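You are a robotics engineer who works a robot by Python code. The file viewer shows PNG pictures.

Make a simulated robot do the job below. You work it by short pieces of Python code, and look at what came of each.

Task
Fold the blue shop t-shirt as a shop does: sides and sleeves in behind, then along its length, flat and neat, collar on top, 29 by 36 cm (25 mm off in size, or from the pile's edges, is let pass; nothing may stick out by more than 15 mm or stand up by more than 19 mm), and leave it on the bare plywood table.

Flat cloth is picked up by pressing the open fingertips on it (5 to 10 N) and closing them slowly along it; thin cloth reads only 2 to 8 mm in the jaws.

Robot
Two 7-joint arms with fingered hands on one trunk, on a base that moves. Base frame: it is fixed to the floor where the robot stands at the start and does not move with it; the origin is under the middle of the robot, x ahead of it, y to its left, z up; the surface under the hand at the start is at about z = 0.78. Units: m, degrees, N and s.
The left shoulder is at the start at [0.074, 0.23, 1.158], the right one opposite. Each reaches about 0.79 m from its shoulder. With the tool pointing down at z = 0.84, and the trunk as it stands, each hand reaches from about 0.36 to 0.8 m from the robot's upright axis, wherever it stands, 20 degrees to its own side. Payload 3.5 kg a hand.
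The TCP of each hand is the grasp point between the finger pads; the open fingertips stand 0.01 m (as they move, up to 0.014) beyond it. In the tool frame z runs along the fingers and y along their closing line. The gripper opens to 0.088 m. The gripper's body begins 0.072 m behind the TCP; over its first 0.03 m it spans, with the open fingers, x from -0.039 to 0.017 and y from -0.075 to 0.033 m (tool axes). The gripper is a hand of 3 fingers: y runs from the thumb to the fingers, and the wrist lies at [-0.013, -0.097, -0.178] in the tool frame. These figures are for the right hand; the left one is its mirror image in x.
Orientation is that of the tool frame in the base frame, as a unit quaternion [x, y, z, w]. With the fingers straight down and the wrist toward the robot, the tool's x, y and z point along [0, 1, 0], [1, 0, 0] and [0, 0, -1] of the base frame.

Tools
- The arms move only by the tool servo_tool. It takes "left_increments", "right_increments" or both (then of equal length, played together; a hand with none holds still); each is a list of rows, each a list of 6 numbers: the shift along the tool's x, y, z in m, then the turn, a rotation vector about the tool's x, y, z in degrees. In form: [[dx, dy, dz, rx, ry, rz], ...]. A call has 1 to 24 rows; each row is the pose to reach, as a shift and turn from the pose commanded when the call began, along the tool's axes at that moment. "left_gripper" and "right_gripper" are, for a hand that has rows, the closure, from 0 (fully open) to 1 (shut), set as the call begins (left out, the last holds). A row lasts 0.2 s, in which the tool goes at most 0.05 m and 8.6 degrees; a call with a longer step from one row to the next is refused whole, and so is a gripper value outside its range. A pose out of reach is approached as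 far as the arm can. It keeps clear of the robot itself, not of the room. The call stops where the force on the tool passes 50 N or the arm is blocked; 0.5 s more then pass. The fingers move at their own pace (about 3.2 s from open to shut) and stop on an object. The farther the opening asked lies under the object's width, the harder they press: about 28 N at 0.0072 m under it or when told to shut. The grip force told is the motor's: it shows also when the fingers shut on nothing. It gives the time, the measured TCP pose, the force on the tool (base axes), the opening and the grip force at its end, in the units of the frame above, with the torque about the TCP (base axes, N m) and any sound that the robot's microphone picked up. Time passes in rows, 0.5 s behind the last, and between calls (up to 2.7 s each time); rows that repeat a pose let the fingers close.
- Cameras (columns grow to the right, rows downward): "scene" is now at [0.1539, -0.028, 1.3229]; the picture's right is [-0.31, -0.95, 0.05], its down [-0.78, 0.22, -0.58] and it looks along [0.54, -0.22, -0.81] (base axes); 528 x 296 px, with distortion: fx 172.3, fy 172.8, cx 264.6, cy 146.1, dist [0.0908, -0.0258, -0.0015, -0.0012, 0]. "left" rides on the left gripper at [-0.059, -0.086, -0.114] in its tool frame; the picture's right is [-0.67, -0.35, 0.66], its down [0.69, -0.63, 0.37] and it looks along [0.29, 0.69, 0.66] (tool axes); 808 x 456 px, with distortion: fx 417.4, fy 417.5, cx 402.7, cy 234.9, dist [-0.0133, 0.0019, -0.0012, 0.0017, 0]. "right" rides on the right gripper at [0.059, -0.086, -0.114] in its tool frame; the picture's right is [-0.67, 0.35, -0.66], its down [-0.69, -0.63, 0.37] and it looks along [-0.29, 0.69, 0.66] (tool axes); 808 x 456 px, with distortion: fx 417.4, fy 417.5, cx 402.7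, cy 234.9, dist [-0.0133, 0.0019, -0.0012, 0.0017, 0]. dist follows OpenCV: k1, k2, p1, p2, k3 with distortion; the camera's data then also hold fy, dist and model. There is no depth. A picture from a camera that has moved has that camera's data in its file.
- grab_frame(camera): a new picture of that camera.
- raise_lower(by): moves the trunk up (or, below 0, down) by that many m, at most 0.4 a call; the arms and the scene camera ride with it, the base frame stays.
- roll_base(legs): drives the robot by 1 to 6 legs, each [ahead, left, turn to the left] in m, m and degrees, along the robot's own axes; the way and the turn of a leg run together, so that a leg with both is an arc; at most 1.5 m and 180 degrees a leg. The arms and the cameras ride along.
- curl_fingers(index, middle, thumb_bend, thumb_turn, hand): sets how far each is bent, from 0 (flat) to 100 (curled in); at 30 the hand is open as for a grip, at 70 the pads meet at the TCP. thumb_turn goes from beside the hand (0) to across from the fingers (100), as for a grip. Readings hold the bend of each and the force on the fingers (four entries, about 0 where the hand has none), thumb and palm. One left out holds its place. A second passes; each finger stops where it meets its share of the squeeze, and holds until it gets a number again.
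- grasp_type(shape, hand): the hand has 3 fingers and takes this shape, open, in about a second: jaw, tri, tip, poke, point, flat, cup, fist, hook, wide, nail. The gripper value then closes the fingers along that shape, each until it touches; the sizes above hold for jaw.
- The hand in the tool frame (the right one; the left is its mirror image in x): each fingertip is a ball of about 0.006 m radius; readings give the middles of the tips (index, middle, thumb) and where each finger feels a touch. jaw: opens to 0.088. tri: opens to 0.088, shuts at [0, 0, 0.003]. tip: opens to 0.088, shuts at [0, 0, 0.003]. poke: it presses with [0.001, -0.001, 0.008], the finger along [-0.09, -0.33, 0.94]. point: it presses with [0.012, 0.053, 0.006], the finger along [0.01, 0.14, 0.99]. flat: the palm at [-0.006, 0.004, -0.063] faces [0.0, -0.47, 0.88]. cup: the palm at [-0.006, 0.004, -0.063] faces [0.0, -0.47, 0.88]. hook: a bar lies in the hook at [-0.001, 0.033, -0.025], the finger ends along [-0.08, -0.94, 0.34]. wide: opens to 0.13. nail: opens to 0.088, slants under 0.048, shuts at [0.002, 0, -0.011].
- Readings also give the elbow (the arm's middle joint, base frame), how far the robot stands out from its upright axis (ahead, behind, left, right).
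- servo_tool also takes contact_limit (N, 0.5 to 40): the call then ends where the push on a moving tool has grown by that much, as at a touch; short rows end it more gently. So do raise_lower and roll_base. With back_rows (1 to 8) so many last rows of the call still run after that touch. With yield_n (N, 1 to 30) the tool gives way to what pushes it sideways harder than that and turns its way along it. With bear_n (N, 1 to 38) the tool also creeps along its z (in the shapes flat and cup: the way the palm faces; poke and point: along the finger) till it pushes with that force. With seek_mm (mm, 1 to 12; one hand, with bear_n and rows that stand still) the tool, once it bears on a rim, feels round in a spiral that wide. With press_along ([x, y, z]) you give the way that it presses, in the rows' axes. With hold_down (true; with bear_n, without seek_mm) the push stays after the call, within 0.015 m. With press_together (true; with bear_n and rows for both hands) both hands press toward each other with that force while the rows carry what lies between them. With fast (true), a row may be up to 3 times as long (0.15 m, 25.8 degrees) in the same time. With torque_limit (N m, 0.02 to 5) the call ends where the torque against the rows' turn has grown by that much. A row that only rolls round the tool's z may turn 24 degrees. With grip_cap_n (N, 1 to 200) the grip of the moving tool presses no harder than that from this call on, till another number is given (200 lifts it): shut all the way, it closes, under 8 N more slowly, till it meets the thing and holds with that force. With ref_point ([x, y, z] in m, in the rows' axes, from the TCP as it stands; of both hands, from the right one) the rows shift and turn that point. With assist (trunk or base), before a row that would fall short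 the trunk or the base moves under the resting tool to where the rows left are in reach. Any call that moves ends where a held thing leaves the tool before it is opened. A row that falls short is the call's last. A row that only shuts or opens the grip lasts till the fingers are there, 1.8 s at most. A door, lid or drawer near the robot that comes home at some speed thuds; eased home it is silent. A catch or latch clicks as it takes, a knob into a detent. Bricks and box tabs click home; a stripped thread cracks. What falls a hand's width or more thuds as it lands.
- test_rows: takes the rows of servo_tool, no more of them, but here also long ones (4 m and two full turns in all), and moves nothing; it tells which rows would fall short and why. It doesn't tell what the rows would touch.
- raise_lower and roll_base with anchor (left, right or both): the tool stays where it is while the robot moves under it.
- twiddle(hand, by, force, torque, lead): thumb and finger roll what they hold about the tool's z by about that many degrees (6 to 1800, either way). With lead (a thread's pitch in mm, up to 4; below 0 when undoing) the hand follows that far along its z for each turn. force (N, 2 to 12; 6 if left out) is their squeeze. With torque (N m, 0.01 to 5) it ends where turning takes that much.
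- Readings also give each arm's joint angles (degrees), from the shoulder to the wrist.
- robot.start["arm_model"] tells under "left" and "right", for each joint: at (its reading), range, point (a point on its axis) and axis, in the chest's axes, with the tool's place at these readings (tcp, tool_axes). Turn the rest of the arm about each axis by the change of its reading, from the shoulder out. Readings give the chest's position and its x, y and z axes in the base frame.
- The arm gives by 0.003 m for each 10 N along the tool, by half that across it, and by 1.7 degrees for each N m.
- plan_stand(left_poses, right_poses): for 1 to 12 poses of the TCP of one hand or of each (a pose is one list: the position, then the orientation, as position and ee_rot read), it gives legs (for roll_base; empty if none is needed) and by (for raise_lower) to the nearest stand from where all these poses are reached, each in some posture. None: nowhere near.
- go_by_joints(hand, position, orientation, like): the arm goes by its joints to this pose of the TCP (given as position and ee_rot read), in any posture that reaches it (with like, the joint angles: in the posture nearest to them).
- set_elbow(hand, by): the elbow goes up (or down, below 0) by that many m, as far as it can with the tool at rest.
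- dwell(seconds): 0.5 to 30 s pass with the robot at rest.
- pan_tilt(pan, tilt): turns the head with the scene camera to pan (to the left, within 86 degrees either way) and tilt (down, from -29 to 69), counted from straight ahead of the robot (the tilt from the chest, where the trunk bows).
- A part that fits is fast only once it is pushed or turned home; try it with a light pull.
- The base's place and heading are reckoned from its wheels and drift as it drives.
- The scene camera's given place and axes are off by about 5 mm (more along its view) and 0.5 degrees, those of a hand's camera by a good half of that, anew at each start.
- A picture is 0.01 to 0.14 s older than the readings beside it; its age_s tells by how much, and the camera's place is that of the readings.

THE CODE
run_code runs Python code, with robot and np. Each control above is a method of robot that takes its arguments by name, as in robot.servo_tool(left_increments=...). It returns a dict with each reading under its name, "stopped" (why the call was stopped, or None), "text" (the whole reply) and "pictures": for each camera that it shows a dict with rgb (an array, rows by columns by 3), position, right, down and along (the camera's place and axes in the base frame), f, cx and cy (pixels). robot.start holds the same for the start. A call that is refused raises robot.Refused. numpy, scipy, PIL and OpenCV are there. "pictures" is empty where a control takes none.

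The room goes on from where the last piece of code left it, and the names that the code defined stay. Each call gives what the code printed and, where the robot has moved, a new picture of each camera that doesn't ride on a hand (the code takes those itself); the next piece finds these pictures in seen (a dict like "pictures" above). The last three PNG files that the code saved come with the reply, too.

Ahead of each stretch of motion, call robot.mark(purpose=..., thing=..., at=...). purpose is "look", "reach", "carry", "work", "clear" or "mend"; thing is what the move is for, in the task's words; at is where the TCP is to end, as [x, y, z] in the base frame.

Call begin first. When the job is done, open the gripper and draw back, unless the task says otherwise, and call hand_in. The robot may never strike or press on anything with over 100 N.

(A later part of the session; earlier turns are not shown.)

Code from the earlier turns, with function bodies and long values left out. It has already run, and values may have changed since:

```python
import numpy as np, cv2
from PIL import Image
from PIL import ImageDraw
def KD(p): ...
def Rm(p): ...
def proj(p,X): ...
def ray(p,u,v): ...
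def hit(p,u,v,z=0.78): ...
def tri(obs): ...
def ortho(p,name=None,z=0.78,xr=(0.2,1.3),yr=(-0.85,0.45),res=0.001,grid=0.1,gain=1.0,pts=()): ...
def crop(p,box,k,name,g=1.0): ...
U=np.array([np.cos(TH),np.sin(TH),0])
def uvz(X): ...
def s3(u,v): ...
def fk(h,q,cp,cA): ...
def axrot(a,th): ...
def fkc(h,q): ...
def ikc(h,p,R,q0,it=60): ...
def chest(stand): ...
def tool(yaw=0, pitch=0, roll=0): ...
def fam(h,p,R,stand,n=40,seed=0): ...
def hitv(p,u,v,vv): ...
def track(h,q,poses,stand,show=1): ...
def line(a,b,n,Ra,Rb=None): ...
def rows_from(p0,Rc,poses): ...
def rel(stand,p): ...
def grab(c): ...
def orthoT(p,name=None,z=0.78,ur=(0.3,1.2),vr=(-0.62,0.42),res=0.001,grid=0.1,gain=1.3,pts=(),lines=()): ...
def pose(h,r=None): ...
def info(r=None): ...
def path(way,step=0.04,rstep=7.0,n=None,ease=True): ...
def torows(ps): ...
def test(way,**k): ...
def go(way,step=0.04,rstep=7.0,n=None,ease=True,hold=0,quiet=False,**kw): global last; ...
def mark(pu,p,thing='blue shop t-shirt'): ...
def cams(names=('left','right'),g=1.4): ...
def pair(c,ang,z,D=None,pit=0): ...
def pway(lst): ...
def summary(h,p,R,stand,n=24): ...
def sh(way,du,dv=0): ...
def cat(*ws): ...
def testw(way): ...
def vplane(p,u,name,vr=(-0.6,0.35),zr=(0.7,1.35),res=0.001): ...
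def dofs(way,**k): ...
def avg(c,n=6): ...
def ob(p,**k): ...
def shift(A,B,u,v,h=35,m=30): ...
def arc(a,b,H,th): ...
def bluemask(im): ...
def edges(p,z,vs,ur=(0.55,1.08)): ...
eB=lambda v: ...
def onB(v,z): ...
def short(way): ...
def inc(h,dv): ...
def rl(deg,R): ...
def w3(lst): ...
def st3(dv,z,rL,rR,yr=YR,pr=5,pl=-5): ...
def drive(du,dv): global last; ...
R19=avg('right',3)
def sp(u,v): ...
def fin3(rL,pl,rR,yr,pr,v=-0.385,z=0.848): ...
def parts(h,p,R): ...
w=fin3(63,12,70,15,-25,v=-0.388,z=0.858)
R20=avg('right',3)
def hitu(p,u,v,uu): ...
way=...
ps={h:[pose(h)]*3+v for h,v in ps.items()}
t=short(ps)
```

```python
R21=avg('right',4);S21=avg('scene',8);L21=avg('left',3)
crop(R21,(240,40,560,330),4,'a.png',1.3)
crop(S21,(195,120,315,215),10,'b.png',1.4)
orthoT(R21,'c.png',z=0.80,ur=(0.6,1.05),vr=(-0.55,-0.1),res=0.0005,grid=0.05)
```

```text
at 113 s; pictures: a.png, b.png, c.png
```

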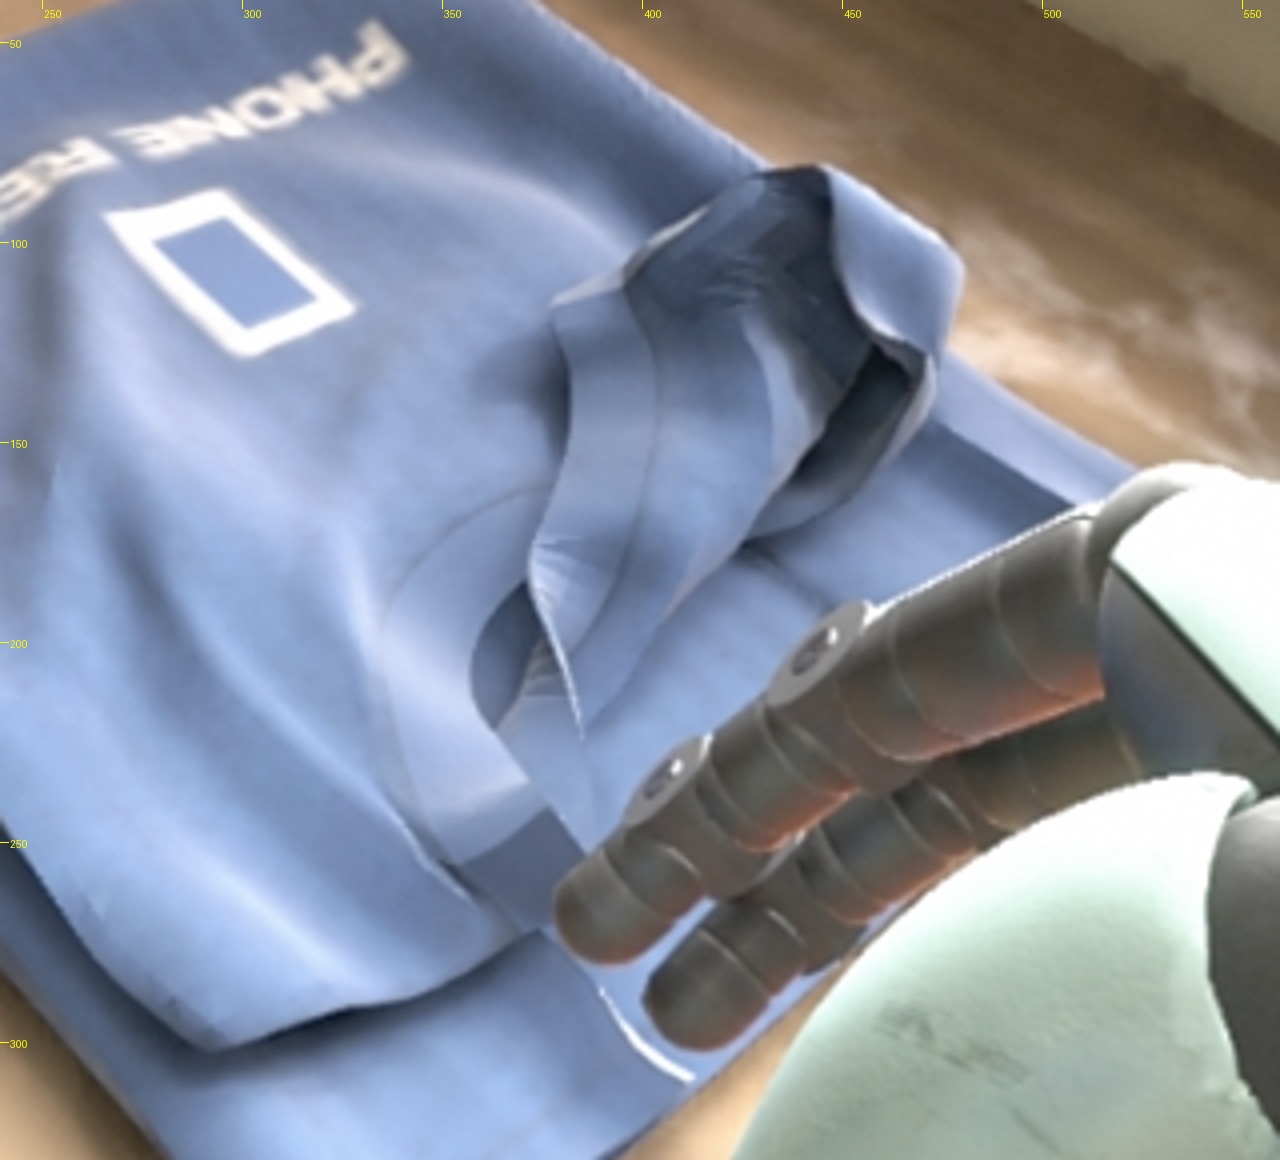

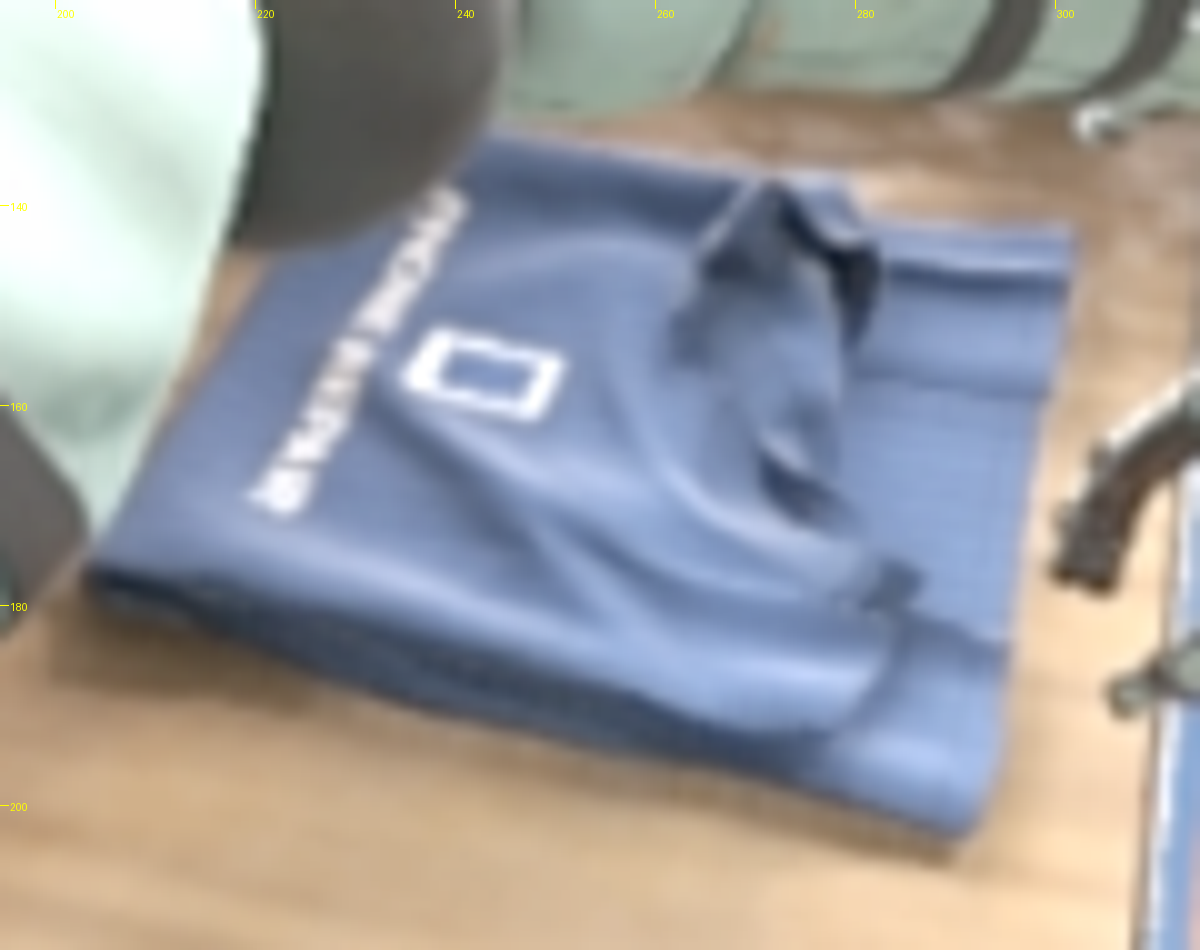

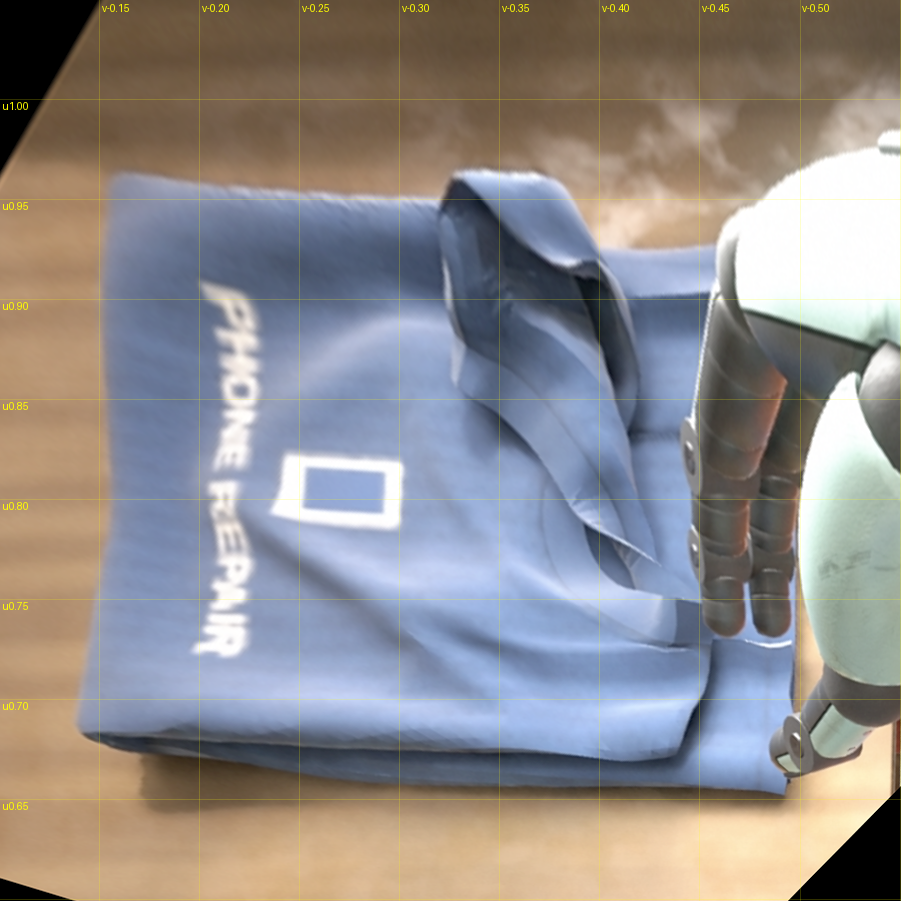

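```python
def s10(u,v): return (S21,195+u/10-.45,120+v/10-.45)
def r4(u,v): return (R21,240+u/4-.4,40+v/4-.4)
for n,a,b in (('far collar',s10(697,262),r4(551,301)),('far corner',s10(772,182),r4(800,168)),('curl',s10(845,180),r4(960,262)),('logo a',s10(445,330),r4(226,189)),('logo b',s10(566,357),r4(357,308)),('logo c',s10(545,421),r4(247,357)),('logo d',s10(402,380),r4(104,214)),('near corner',s10(835,730),r4(215,1050)),('P',s10(452,187),r4(372,20))):
    X,e=tri([a,b]);print(n,uvz(X),np.round(e,4))
for n,a,b in (('P',(423.5,134),(333,45)),('logo a',(377,184),(296,87)),('logo d',(343,191),(266,93)),('R',(229,164),(180,99)),('R2',(250,191),(189,112))):
    X,e=tri([(R19,*a),(R21,*b)]);print(n,uvz(X),np.round(e,4))
```

```text
far collar [ 0.846 -0.348  0.831] [0.013 0.013]
far corner [ 0.893 -0.37   0.849] [0.0037 0.0037]
curl [ 0.934 -0.394  0.82 ] [0.0024 0.0024]
logo a [ 0.827 -0.244  0.802] [0.0032 0.0032]
logo b [ 0.824 -0.298  0.799] [0.0035 0.0035]
logo c [ 0.788 -0.301  0.803] [0.0023 0.0023]
logo d [ 0.795 -0.237  0.803] [0.0033 0.0033]
near corner [ 0.673 -0.443  0.814] [0.0032 0.0032]
P [ 0.892 -0.225  0.82 ] [0.0047 0.0047]
P [ 0.91  -0.2    0.803] [0.0036 0.0036]
logo a [ 0.833 -0.231  0.791] [0.0016 0.0016]
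logo d [ 0.796 -0.231  0.796] [0.0005 0.0005]
R [ 0.728 -0.188  0.793] [0.0008 0.0008]
R2 [ 0.725 -0.217  0.799] [0.0017 0.0017]
at 113 s; pictures: none, as the robot has not moved
```

```python
mark('mend',(0.895,-0.29,0.822),'far shoulder of the t-shirt')
dofs({'left':[((0.90,-0.36,0.905),rl(5,tool(0,6))),((0.895,-0.295,0.86),rl(-5,tool(0,3))),((0.895,-0.295,0.822),rl(-5,tool(0,3)))]},step=0.035)
Ra=grab('right');La=grab('left')
mark('mend',(0.895,-0.47,0.82),'far shoulder of the t-shirt')
dofs({'left':[((0.895,-0.38,0.821),rl(-2,tool(0,3))),((0.897,-0.46,0.818),rl(8,tool(0,6))),((0.895,-0.49,0.85),rl(12,tool(0,8)))]},step=0.025)
R22=avg('right',3);L22=avg('left',3)
Image.fromarray(Ra['rgb']).save('a.png');crop(R22,(80,0,600,400),3,'b.png',1.2)
orthoT(R22,'c.png',z=0.80,ur=(0.6,1.05),vr=(-0.55,-0.1),res=0.0005,grid=0.05)
```

```text
t 116.0 stopped None base [ 0.213 -0.512] -0.5 chest z 1.131
left [ 0.8958 -0.2957  0.8218] ypr [ 0.1  3.3 -5.1] F [ 1.  -0.4  1.3] w 0.0328 gf 0.1 [0.1, 0.0, 0.0, 0.1, 0.0, 0.0] el [ 0.566 -0.14   1.131] q [  89.   51. -102.   72.   70.  -35.   78.]
right [ 0.6644 -0.5198  0.9157] ypr [22.3 -6.6 34.1] F [0.3 3.3 2. ] w 0.0312 gf 0.0 [0.0, 0.1, 0.0, 0.0, 0.0, 0.0] el [ 0.546 -0.912  1.16 ] q [  92.   57.  -90.  117. -124.   36. -105.]
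t 119.3 stopped None base [ 0.213 -0.512] -0.5 chest z 1.1304
left [ 0.8953 -0.4901  0.851 ] ypr [-1.7  7.8 12. ] F [ 1.1 -2.5 -0.3] w 0.0298 gf 0.0 [0.1, 0.1, 0.0, 0.0, 0.1, 0.0] el [ 0.599 -0.308  1.126] q [  98.   20. -101.   58.   71.  -67.   95.]
right [ 0.6644 -0.5207  0.9153] ypr [22.3 -6.5 34.2] F [0.2 3.8 2.3] w 0.0312 gf 0.1 [0.0, 0.1, 0.0, 0.0, 0.1, 0.0] el [ 0.546 -0.912  1.159] q [  92.   57.  -90.  117. -124.   36. -105.]
at 119 s; pictures: scene, a.png, b.png, c.png
```

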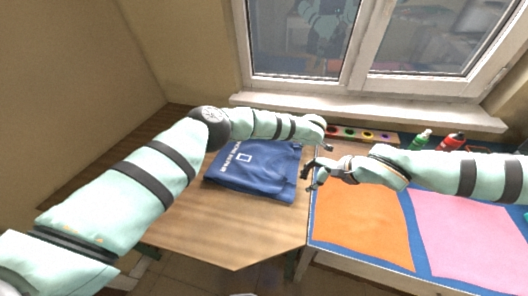

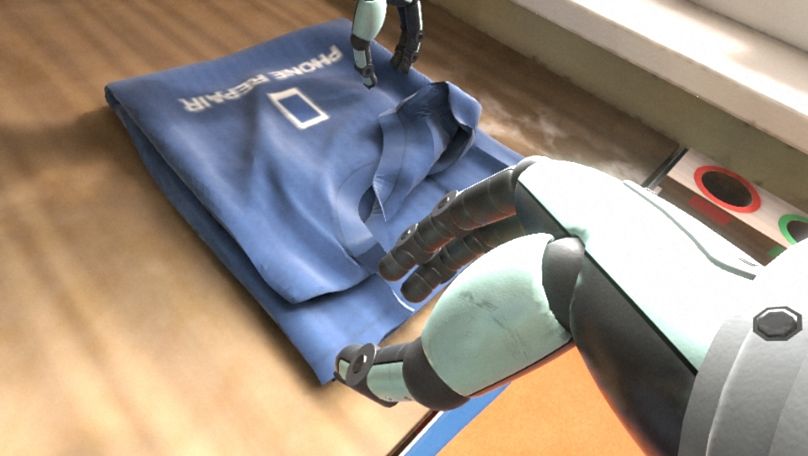

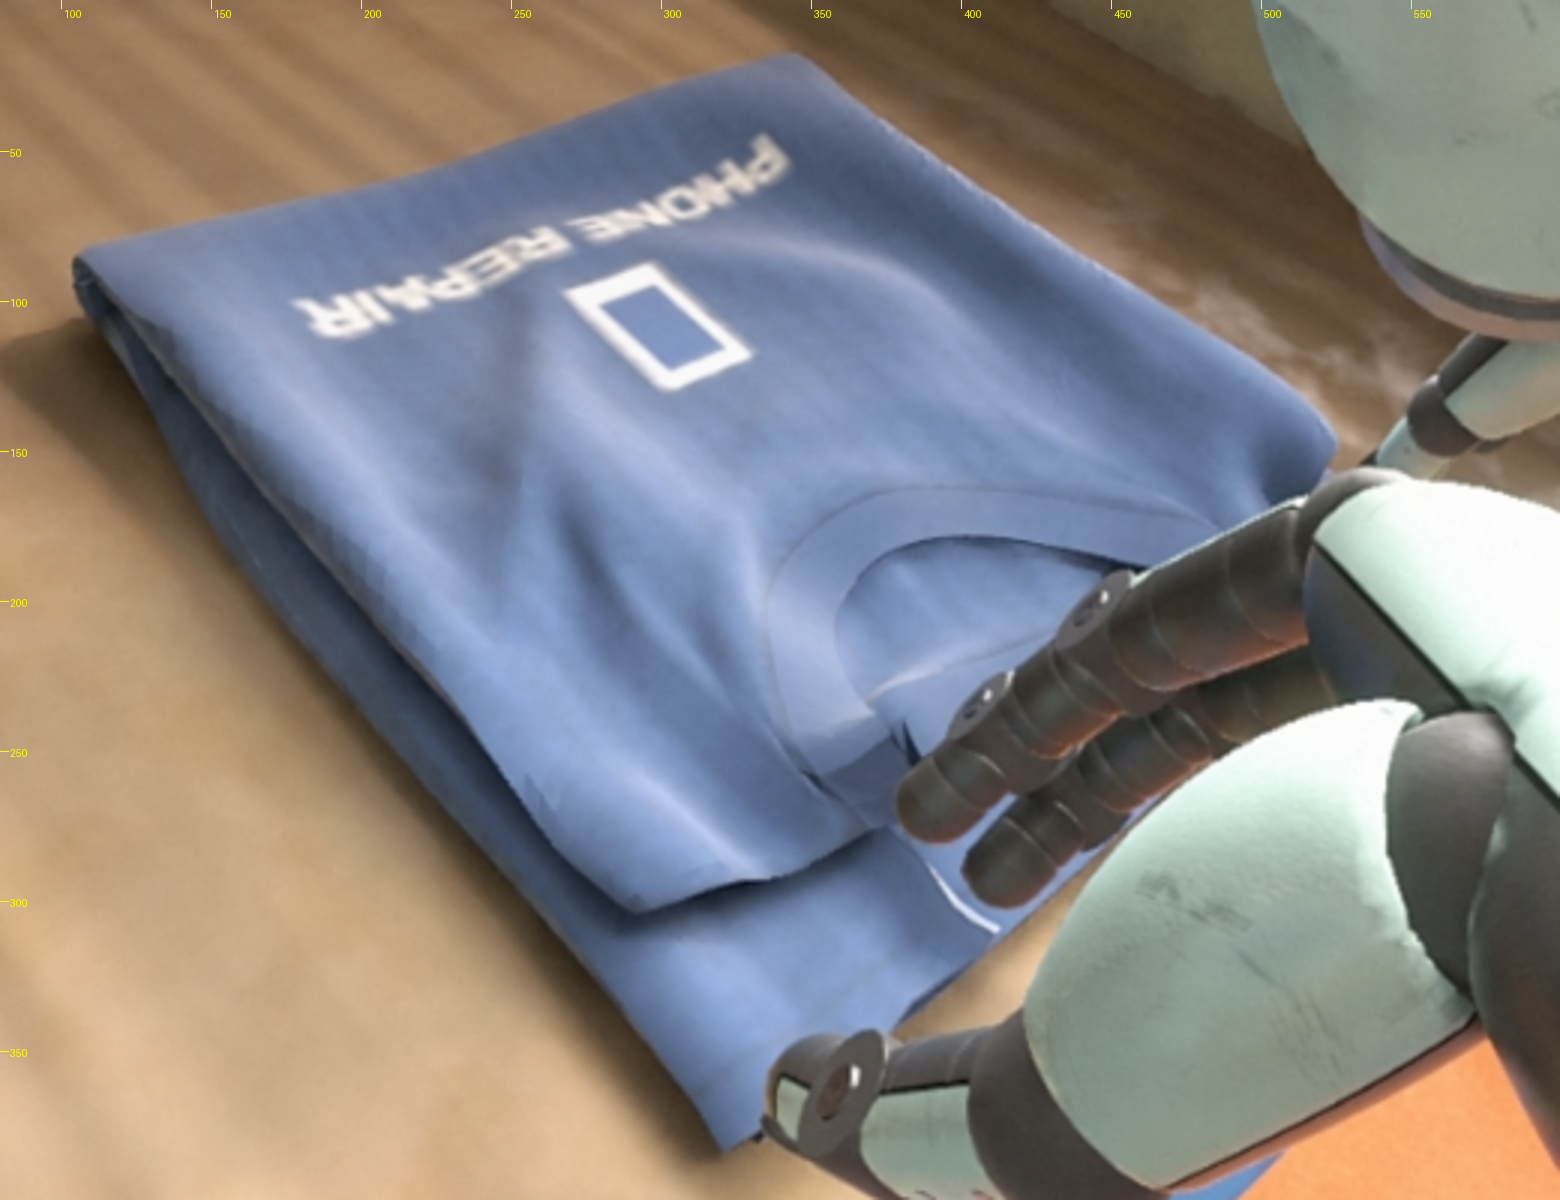

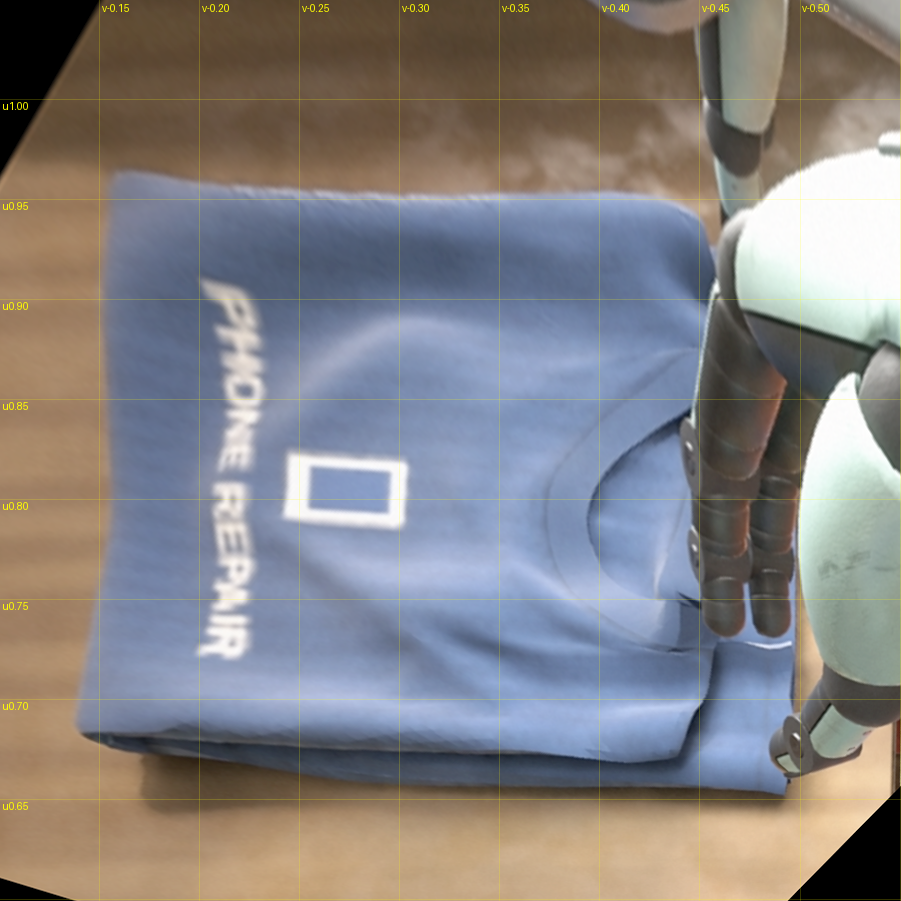

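```python
mark('reach',(0.70,-0.168,0.85),'edges of the folded t-shirt')
dofs({'left':[((0.86,-0.42,0.885),rl(6,tool(0,4))),((0.74,-0.22,0.885),tool()),((0.70,-0.168,0.86),tool())]},step=0.04,left_gripper=0.85)
R23=avg('right',4);L23=avg('left',4);S23=avg('scene',8)
orthoT(S23,'a.png',z=0.80,ur=(0.6,1.05),vr=(-0.55,-0.1),res=0.0005,grid=0.05)
orthoT(L23,'b.png',z=0.80,ur=(0.6,1.05),vr=(-0.55,-0.1),res=0.0005,grid=0.05)
Image.fromarray(L23['rgb']).resize((1616,912),Image.BICUBIC).save('c.png')
```

```text
t 122.7 stopped None base [ 0.213 -0.512] -0.5 chest z 1.1315
left [ 0.6995 -0.1676  0.8598] ypr [-0.1 -0.   0. ] F [ 2.1 -0.7  0.3] w 0.0148 gf 0.0 [0.1, 0.0, 0.1, 0.1, 0.0, 0.0] el [ 0.413 -0.006  1.2  ] q [  89.   93. -107.  120.   53.  -44.   89.]
right [ 0.6643 -0.5192  0.9153] ypr [22.3 -6.6 34.1] F [-0.2  3.5  2.2] w 0.0312 gf 0.0 [0.0, 0.1, 0.0, 0.1, 0.1, 0.0] el [ 0.546 -0.912  1.16 ] q [  92.   57.  -90.  117. -124.   36. -105.]
at 123 s; pictures: scene, a.png, b.png, c.png
```

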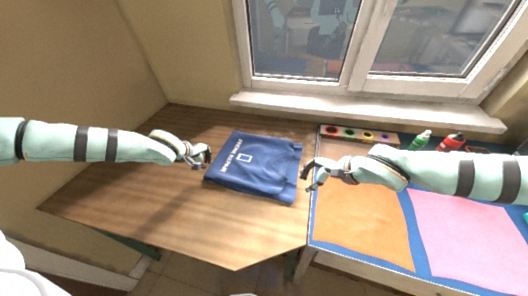

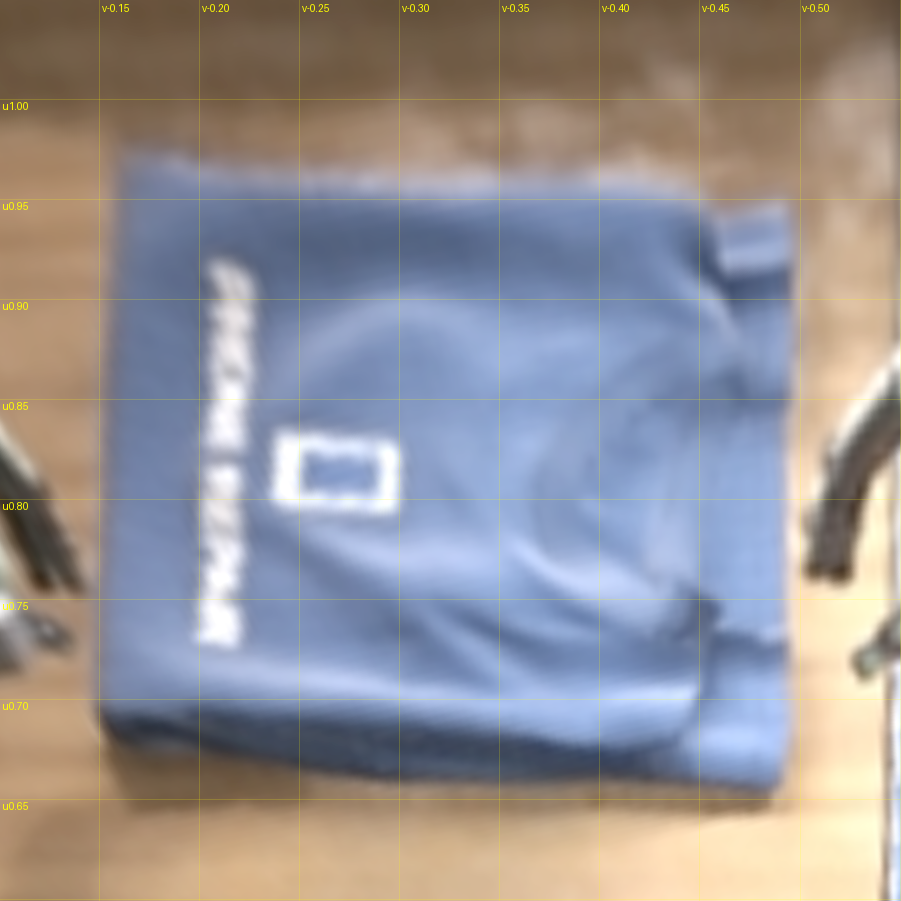

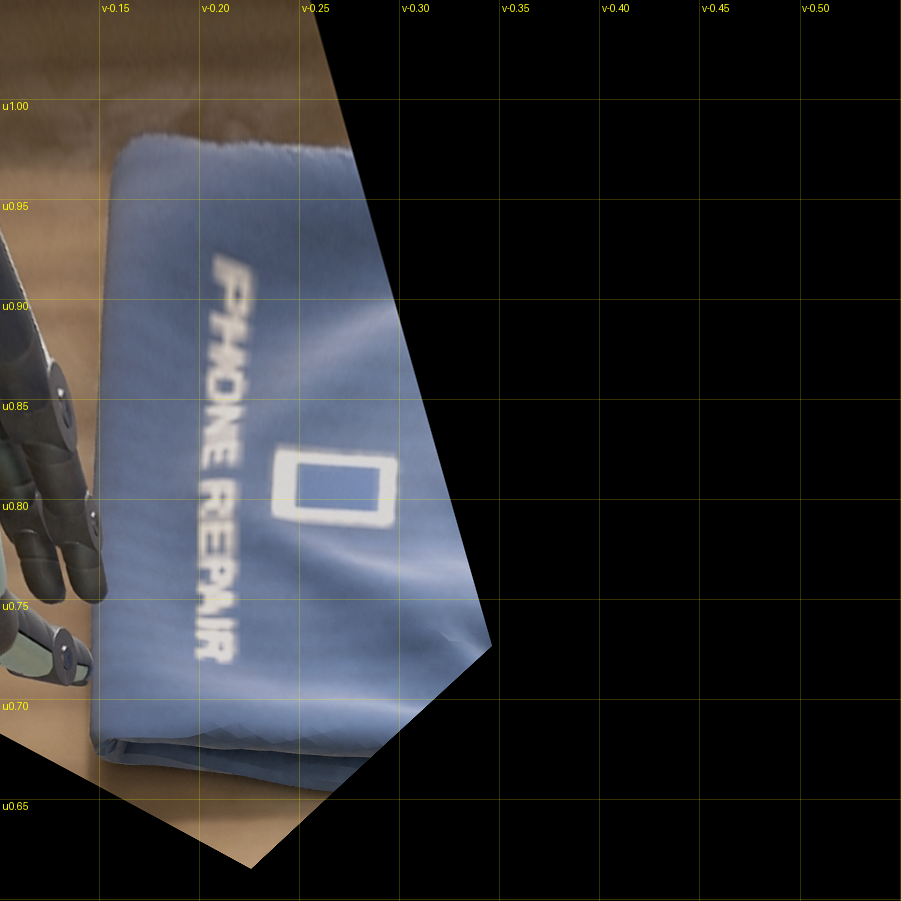

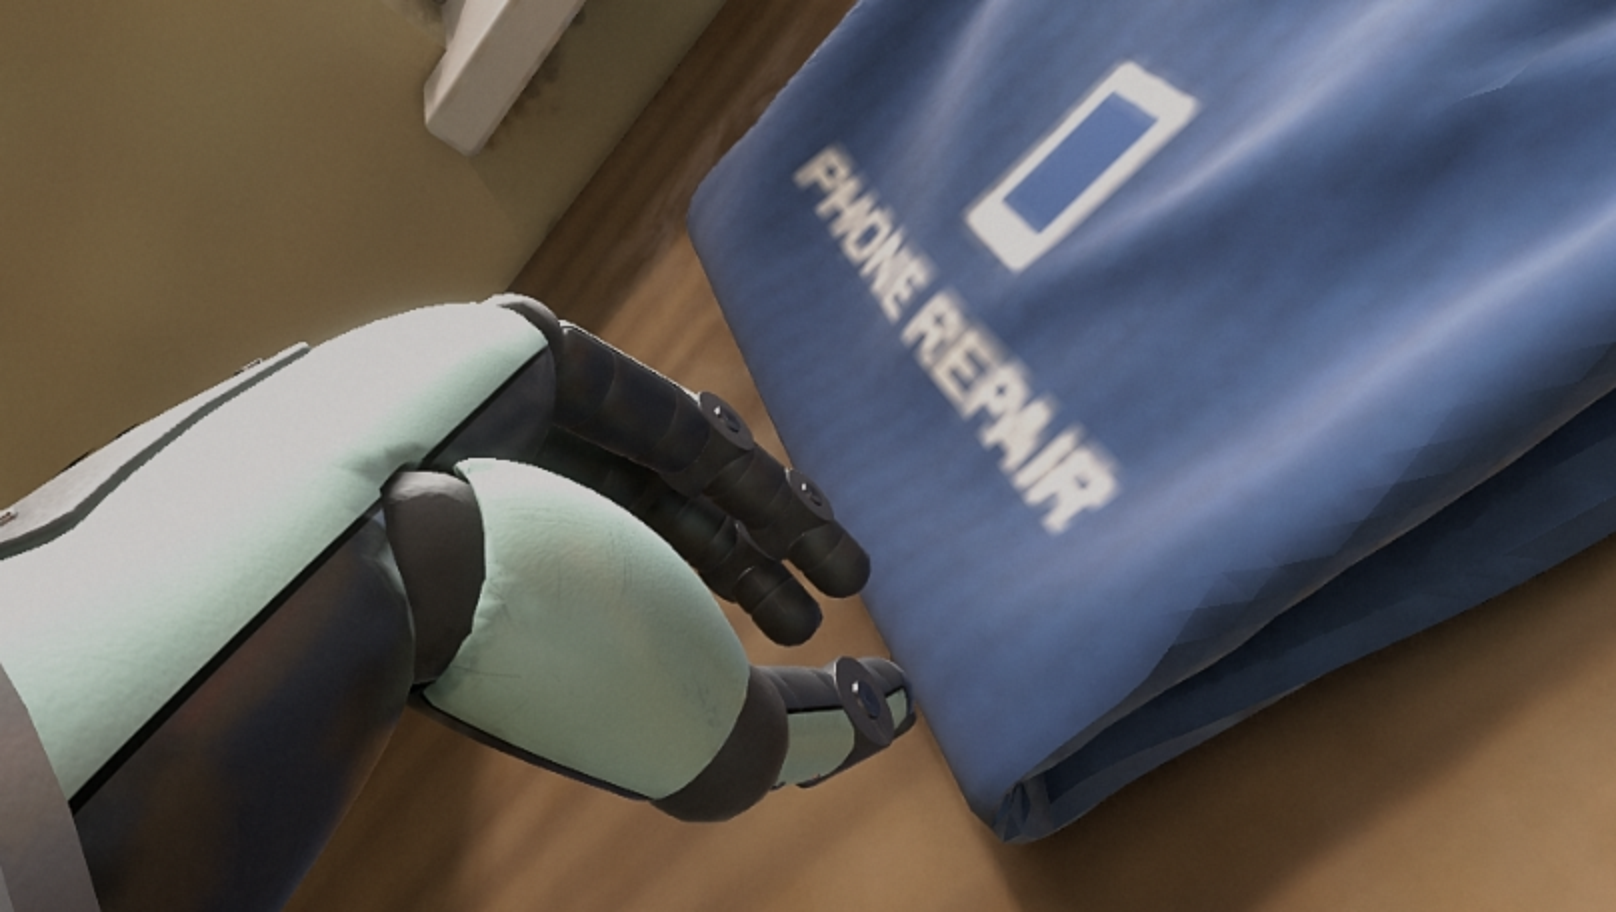

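```python
for yaw,pit in ((0,-5),(5,-10),(10,-10),(15,-5),(20,0),(0,-15)):
    print(yaw,pit,short({'right':[((0.675,-0.485,0.875),tool(yaw,pit)),((0.685,-0.432,0.83),tool(yaw,pit)),((0.685,-0.432,0.80),tool(yaw,pit)),((0.668,-0.45,0.80),tool(yaw,pit))]})[:150])
```

```text
0 -5 every row is in reach
5 -10 every row is in reach
10 -10 every row is in reach
15 -5 every row is in reach
20 0 every row is in reach
0 -15 every row is in reach
at 123 s; pictures: scene
```

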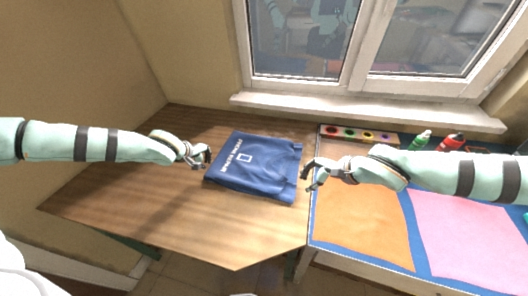

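```python
mark('reach',(0.675,-0.485,0.875),'near shoulder of the t-shirt')
dofs({'right':[((0.675,-0.485,0.875),tool(0,-5))]},step=0.03,rstep=7,right_gripper=0.72)
R24=avg('right',4)
Image.fromarray(R24['rgb']).resize((1616,912),Image.BICUBIC).save('a.png')
orthoT(R24,'b.png',z=0.80,ur=(0.6,1.05),vr=(-0.55,-0.1),res=0.0005,grid=0.05)
crop(R23,(240,100,560,330),4,'c.png',1.2)
```

```text
t 125.4 stopped None base [ 0.213 -0.512] -0.5 chest z 1.1315
left [ 0.6996 -0.1675  0.8597] ypr [-0.1  0.1  0.1] F [ 2.2 -1.1  0.3] w 0.0148 gf 0.2 [0.0, 0.0, 0.0, 0.0, 0.0, 0.0] el [ 0.413 -0.006  1.2  ] q [  89.   93. -107.  120.   53.  -44.   89.]
right [ 0.6757 -0.486   0.8747] ypr [ 0.2 -4.7  0. ] F [0.1 0.3 1.7] w 0.0244 gf 0.0 [0.1, 0.0, 0.0, 0.1, 0.0, 0.0] el [ 0.589 -0.753  1.2  ] q [ 109.   29. -102.  107. -143.   82.  -92.]
at 125 s; pictures: scene, a.png, b.png, c.png
```

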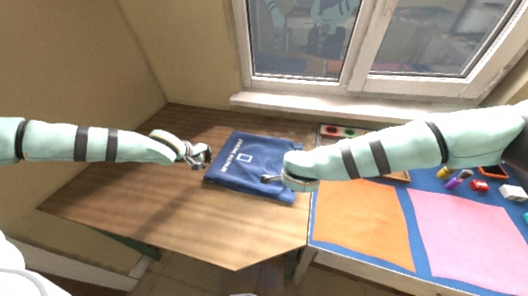

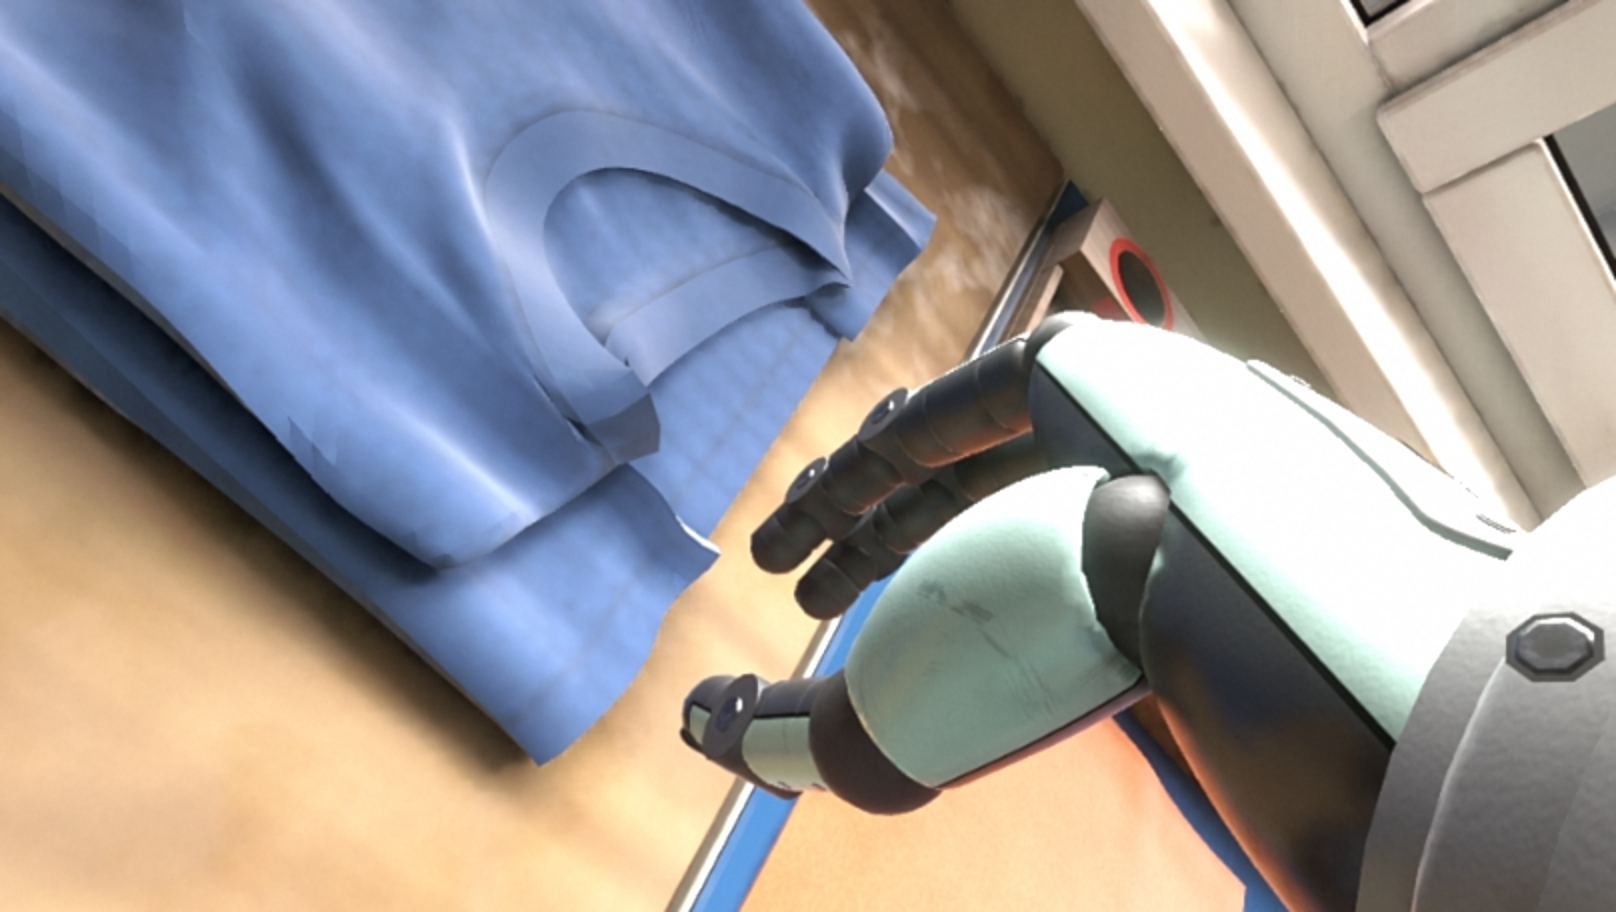

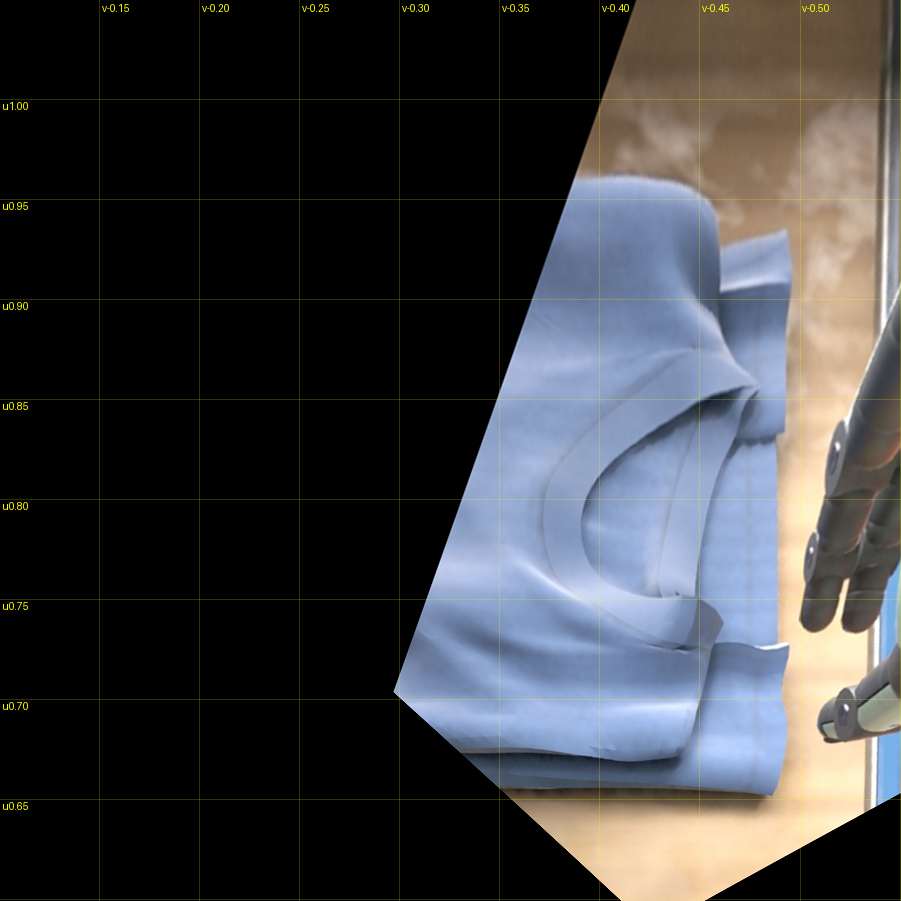

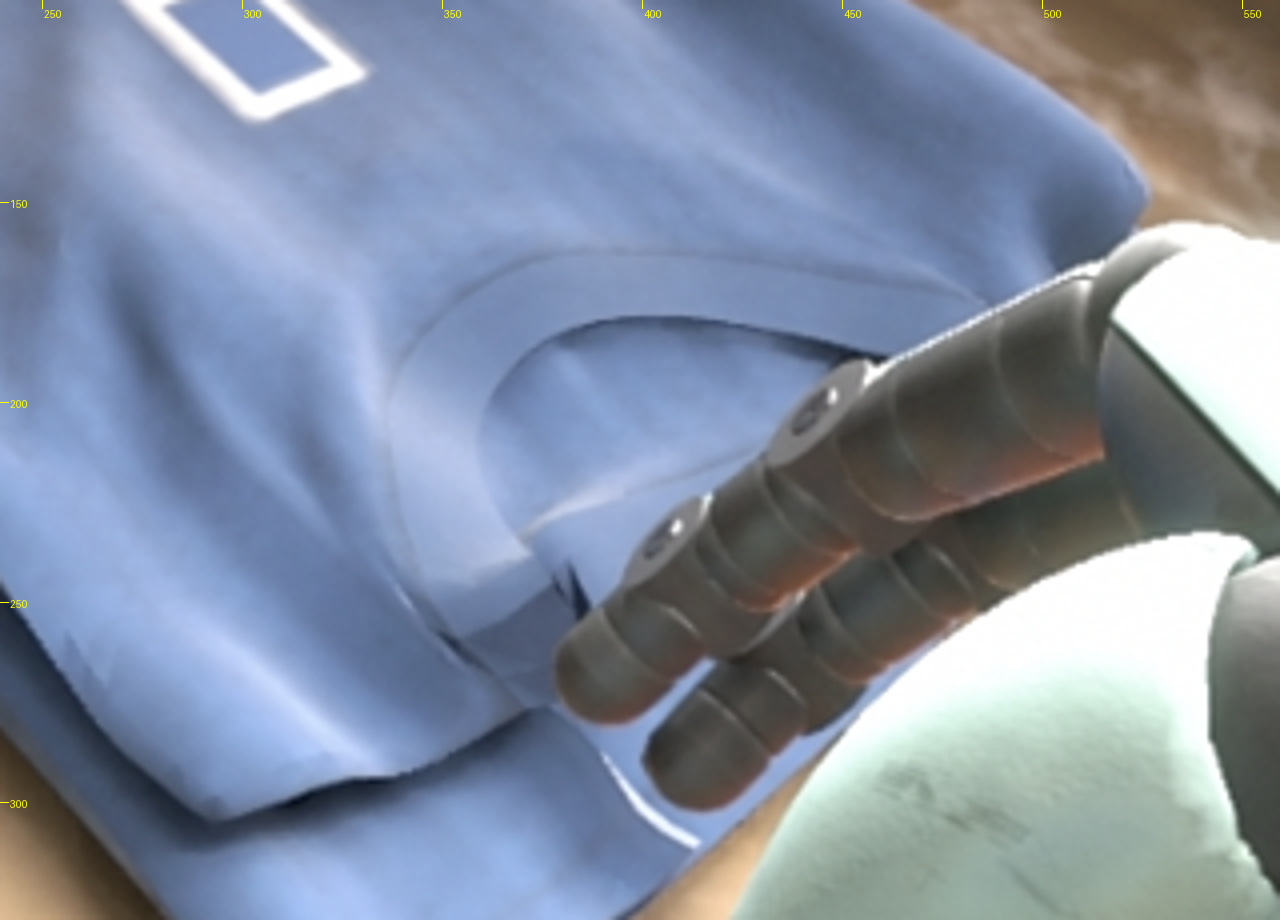

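```python
def c4(u,v): return (R23,240+u/4-.4,100+v/4-.4)
def h2(u,v,p=None): return (p or R24,u/2-.25,v/2-.25)
for n,a,b in (('near corner',c4(220,821),h2(440,568)),('edge kink',c4(365,778),h2(527,528)),('rib top',c4(552,584),h2(648,391)),('rib seam',c4(455,643),h2(585,425)),('neck cross',c4(520,536),h2(603,346)),('shoulder/flap',c4(545,708),h2(626,464)),('far corner',c4(1148,190),h2(892,145)),('facet',c4(72,635),h2(292,417)),('seam tip',c4(700,843),h2(720,554))):
    X,e=tri([a,b]);print(n,uvz(X),np.round(e,4))
# plane sweep height map
def sweep(pa,pb,ur=(0.63,0.99),vr=(-0.51,-0.13),zs=np.arange(0.782,0.832,0.002),win=9,res=0.001):
    sc=[]
    for z in zs:
        ims=[]
        for p in(pa,pb):
            g=np.log(orthoT(p,None,z=z,ur=ur,vr=vr,res=res,gain=1).astype(np.float32).sum(-1)+5)
            ims.append(cv2.GaussianBlur(g,(0,0),1.2)-cv2.GaussianBlur(g,(0,0),7))
        a,b=ims;G=lambda x:cv2.GaussianBlur(x,(0,0),win)
        sc.append(G(a*b)/np.sqrt(G(a*a)*G(b*b)+1e-10))
    sc=np.array(sc);return zs[sc.argmax(0)],sc.max(0)
def showh(Zm,C,name,thr=0.6,ur=(0.63,0.99),vr=(-0.51,-0.13)):
    im=cv2.applyColorMap(np.clip((Zm-0.782)/0.05*255,0,255).astype(np.uint8),cv2.COLORMAP_JET)[...,::-1].copy();im[C<thr]=40
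    I=Image.fromarray(im).resize((im.shape[1]*3,im.shape[0]*3),Image.NEAREST);D=ImageDraw.Draw(I)
    for i in range(10,im.shape[0],15):
        for j in range(10,im.shape[1],15):
            if C[i,j]>=thr: D.text((j*3-6,i*3-5),f'{(Zm[i,j]-0.78)*1000:.0f}',fill=(0,0,0))
    for x in np.arange(0.65,0.99,0.05): D.text((0,(ur[1]-x)*3000),f'u{x:.2f}',fill=(255,255,255))
    for y in np.arange(-0.5,-0.13,0.05): D.text(((vr[1]-y)*3000,0),f'{y:.2f}',fill=(255,255,255))
    I.save(name)
showh(*sweep(R23,R24),'a.png');showh(*sweep(R23,L23),'b.png')
```

```text
near corner [ 0.673 -0.44   0.801] [0.0002 0.0002]
edge kink [ 0.696 -0.448  0.799] [0.0007 0.0007]
rib top [ 0.74  -0.447  0.814] [0.0001 0.0001]
rib seam [ 0.723 -0.441  0.807] [0.0004 0.0004]
neck cross [ 0.749 -0.43   0.804] [0.0004 0.0004]
shoulder/flap [ 0.73  -0.458  0.797] [0. 0.]
far corner [ 0.925 -0.455  0.812] [0.0006 0.0006]
facet [ 0.676 -0.396  0.804] [0.0002 0.0002]
seam tip [ 0.73  -0.495  0.798] [0.0006 0.0006]
at 125 s; pictures: a.png, b.png
```

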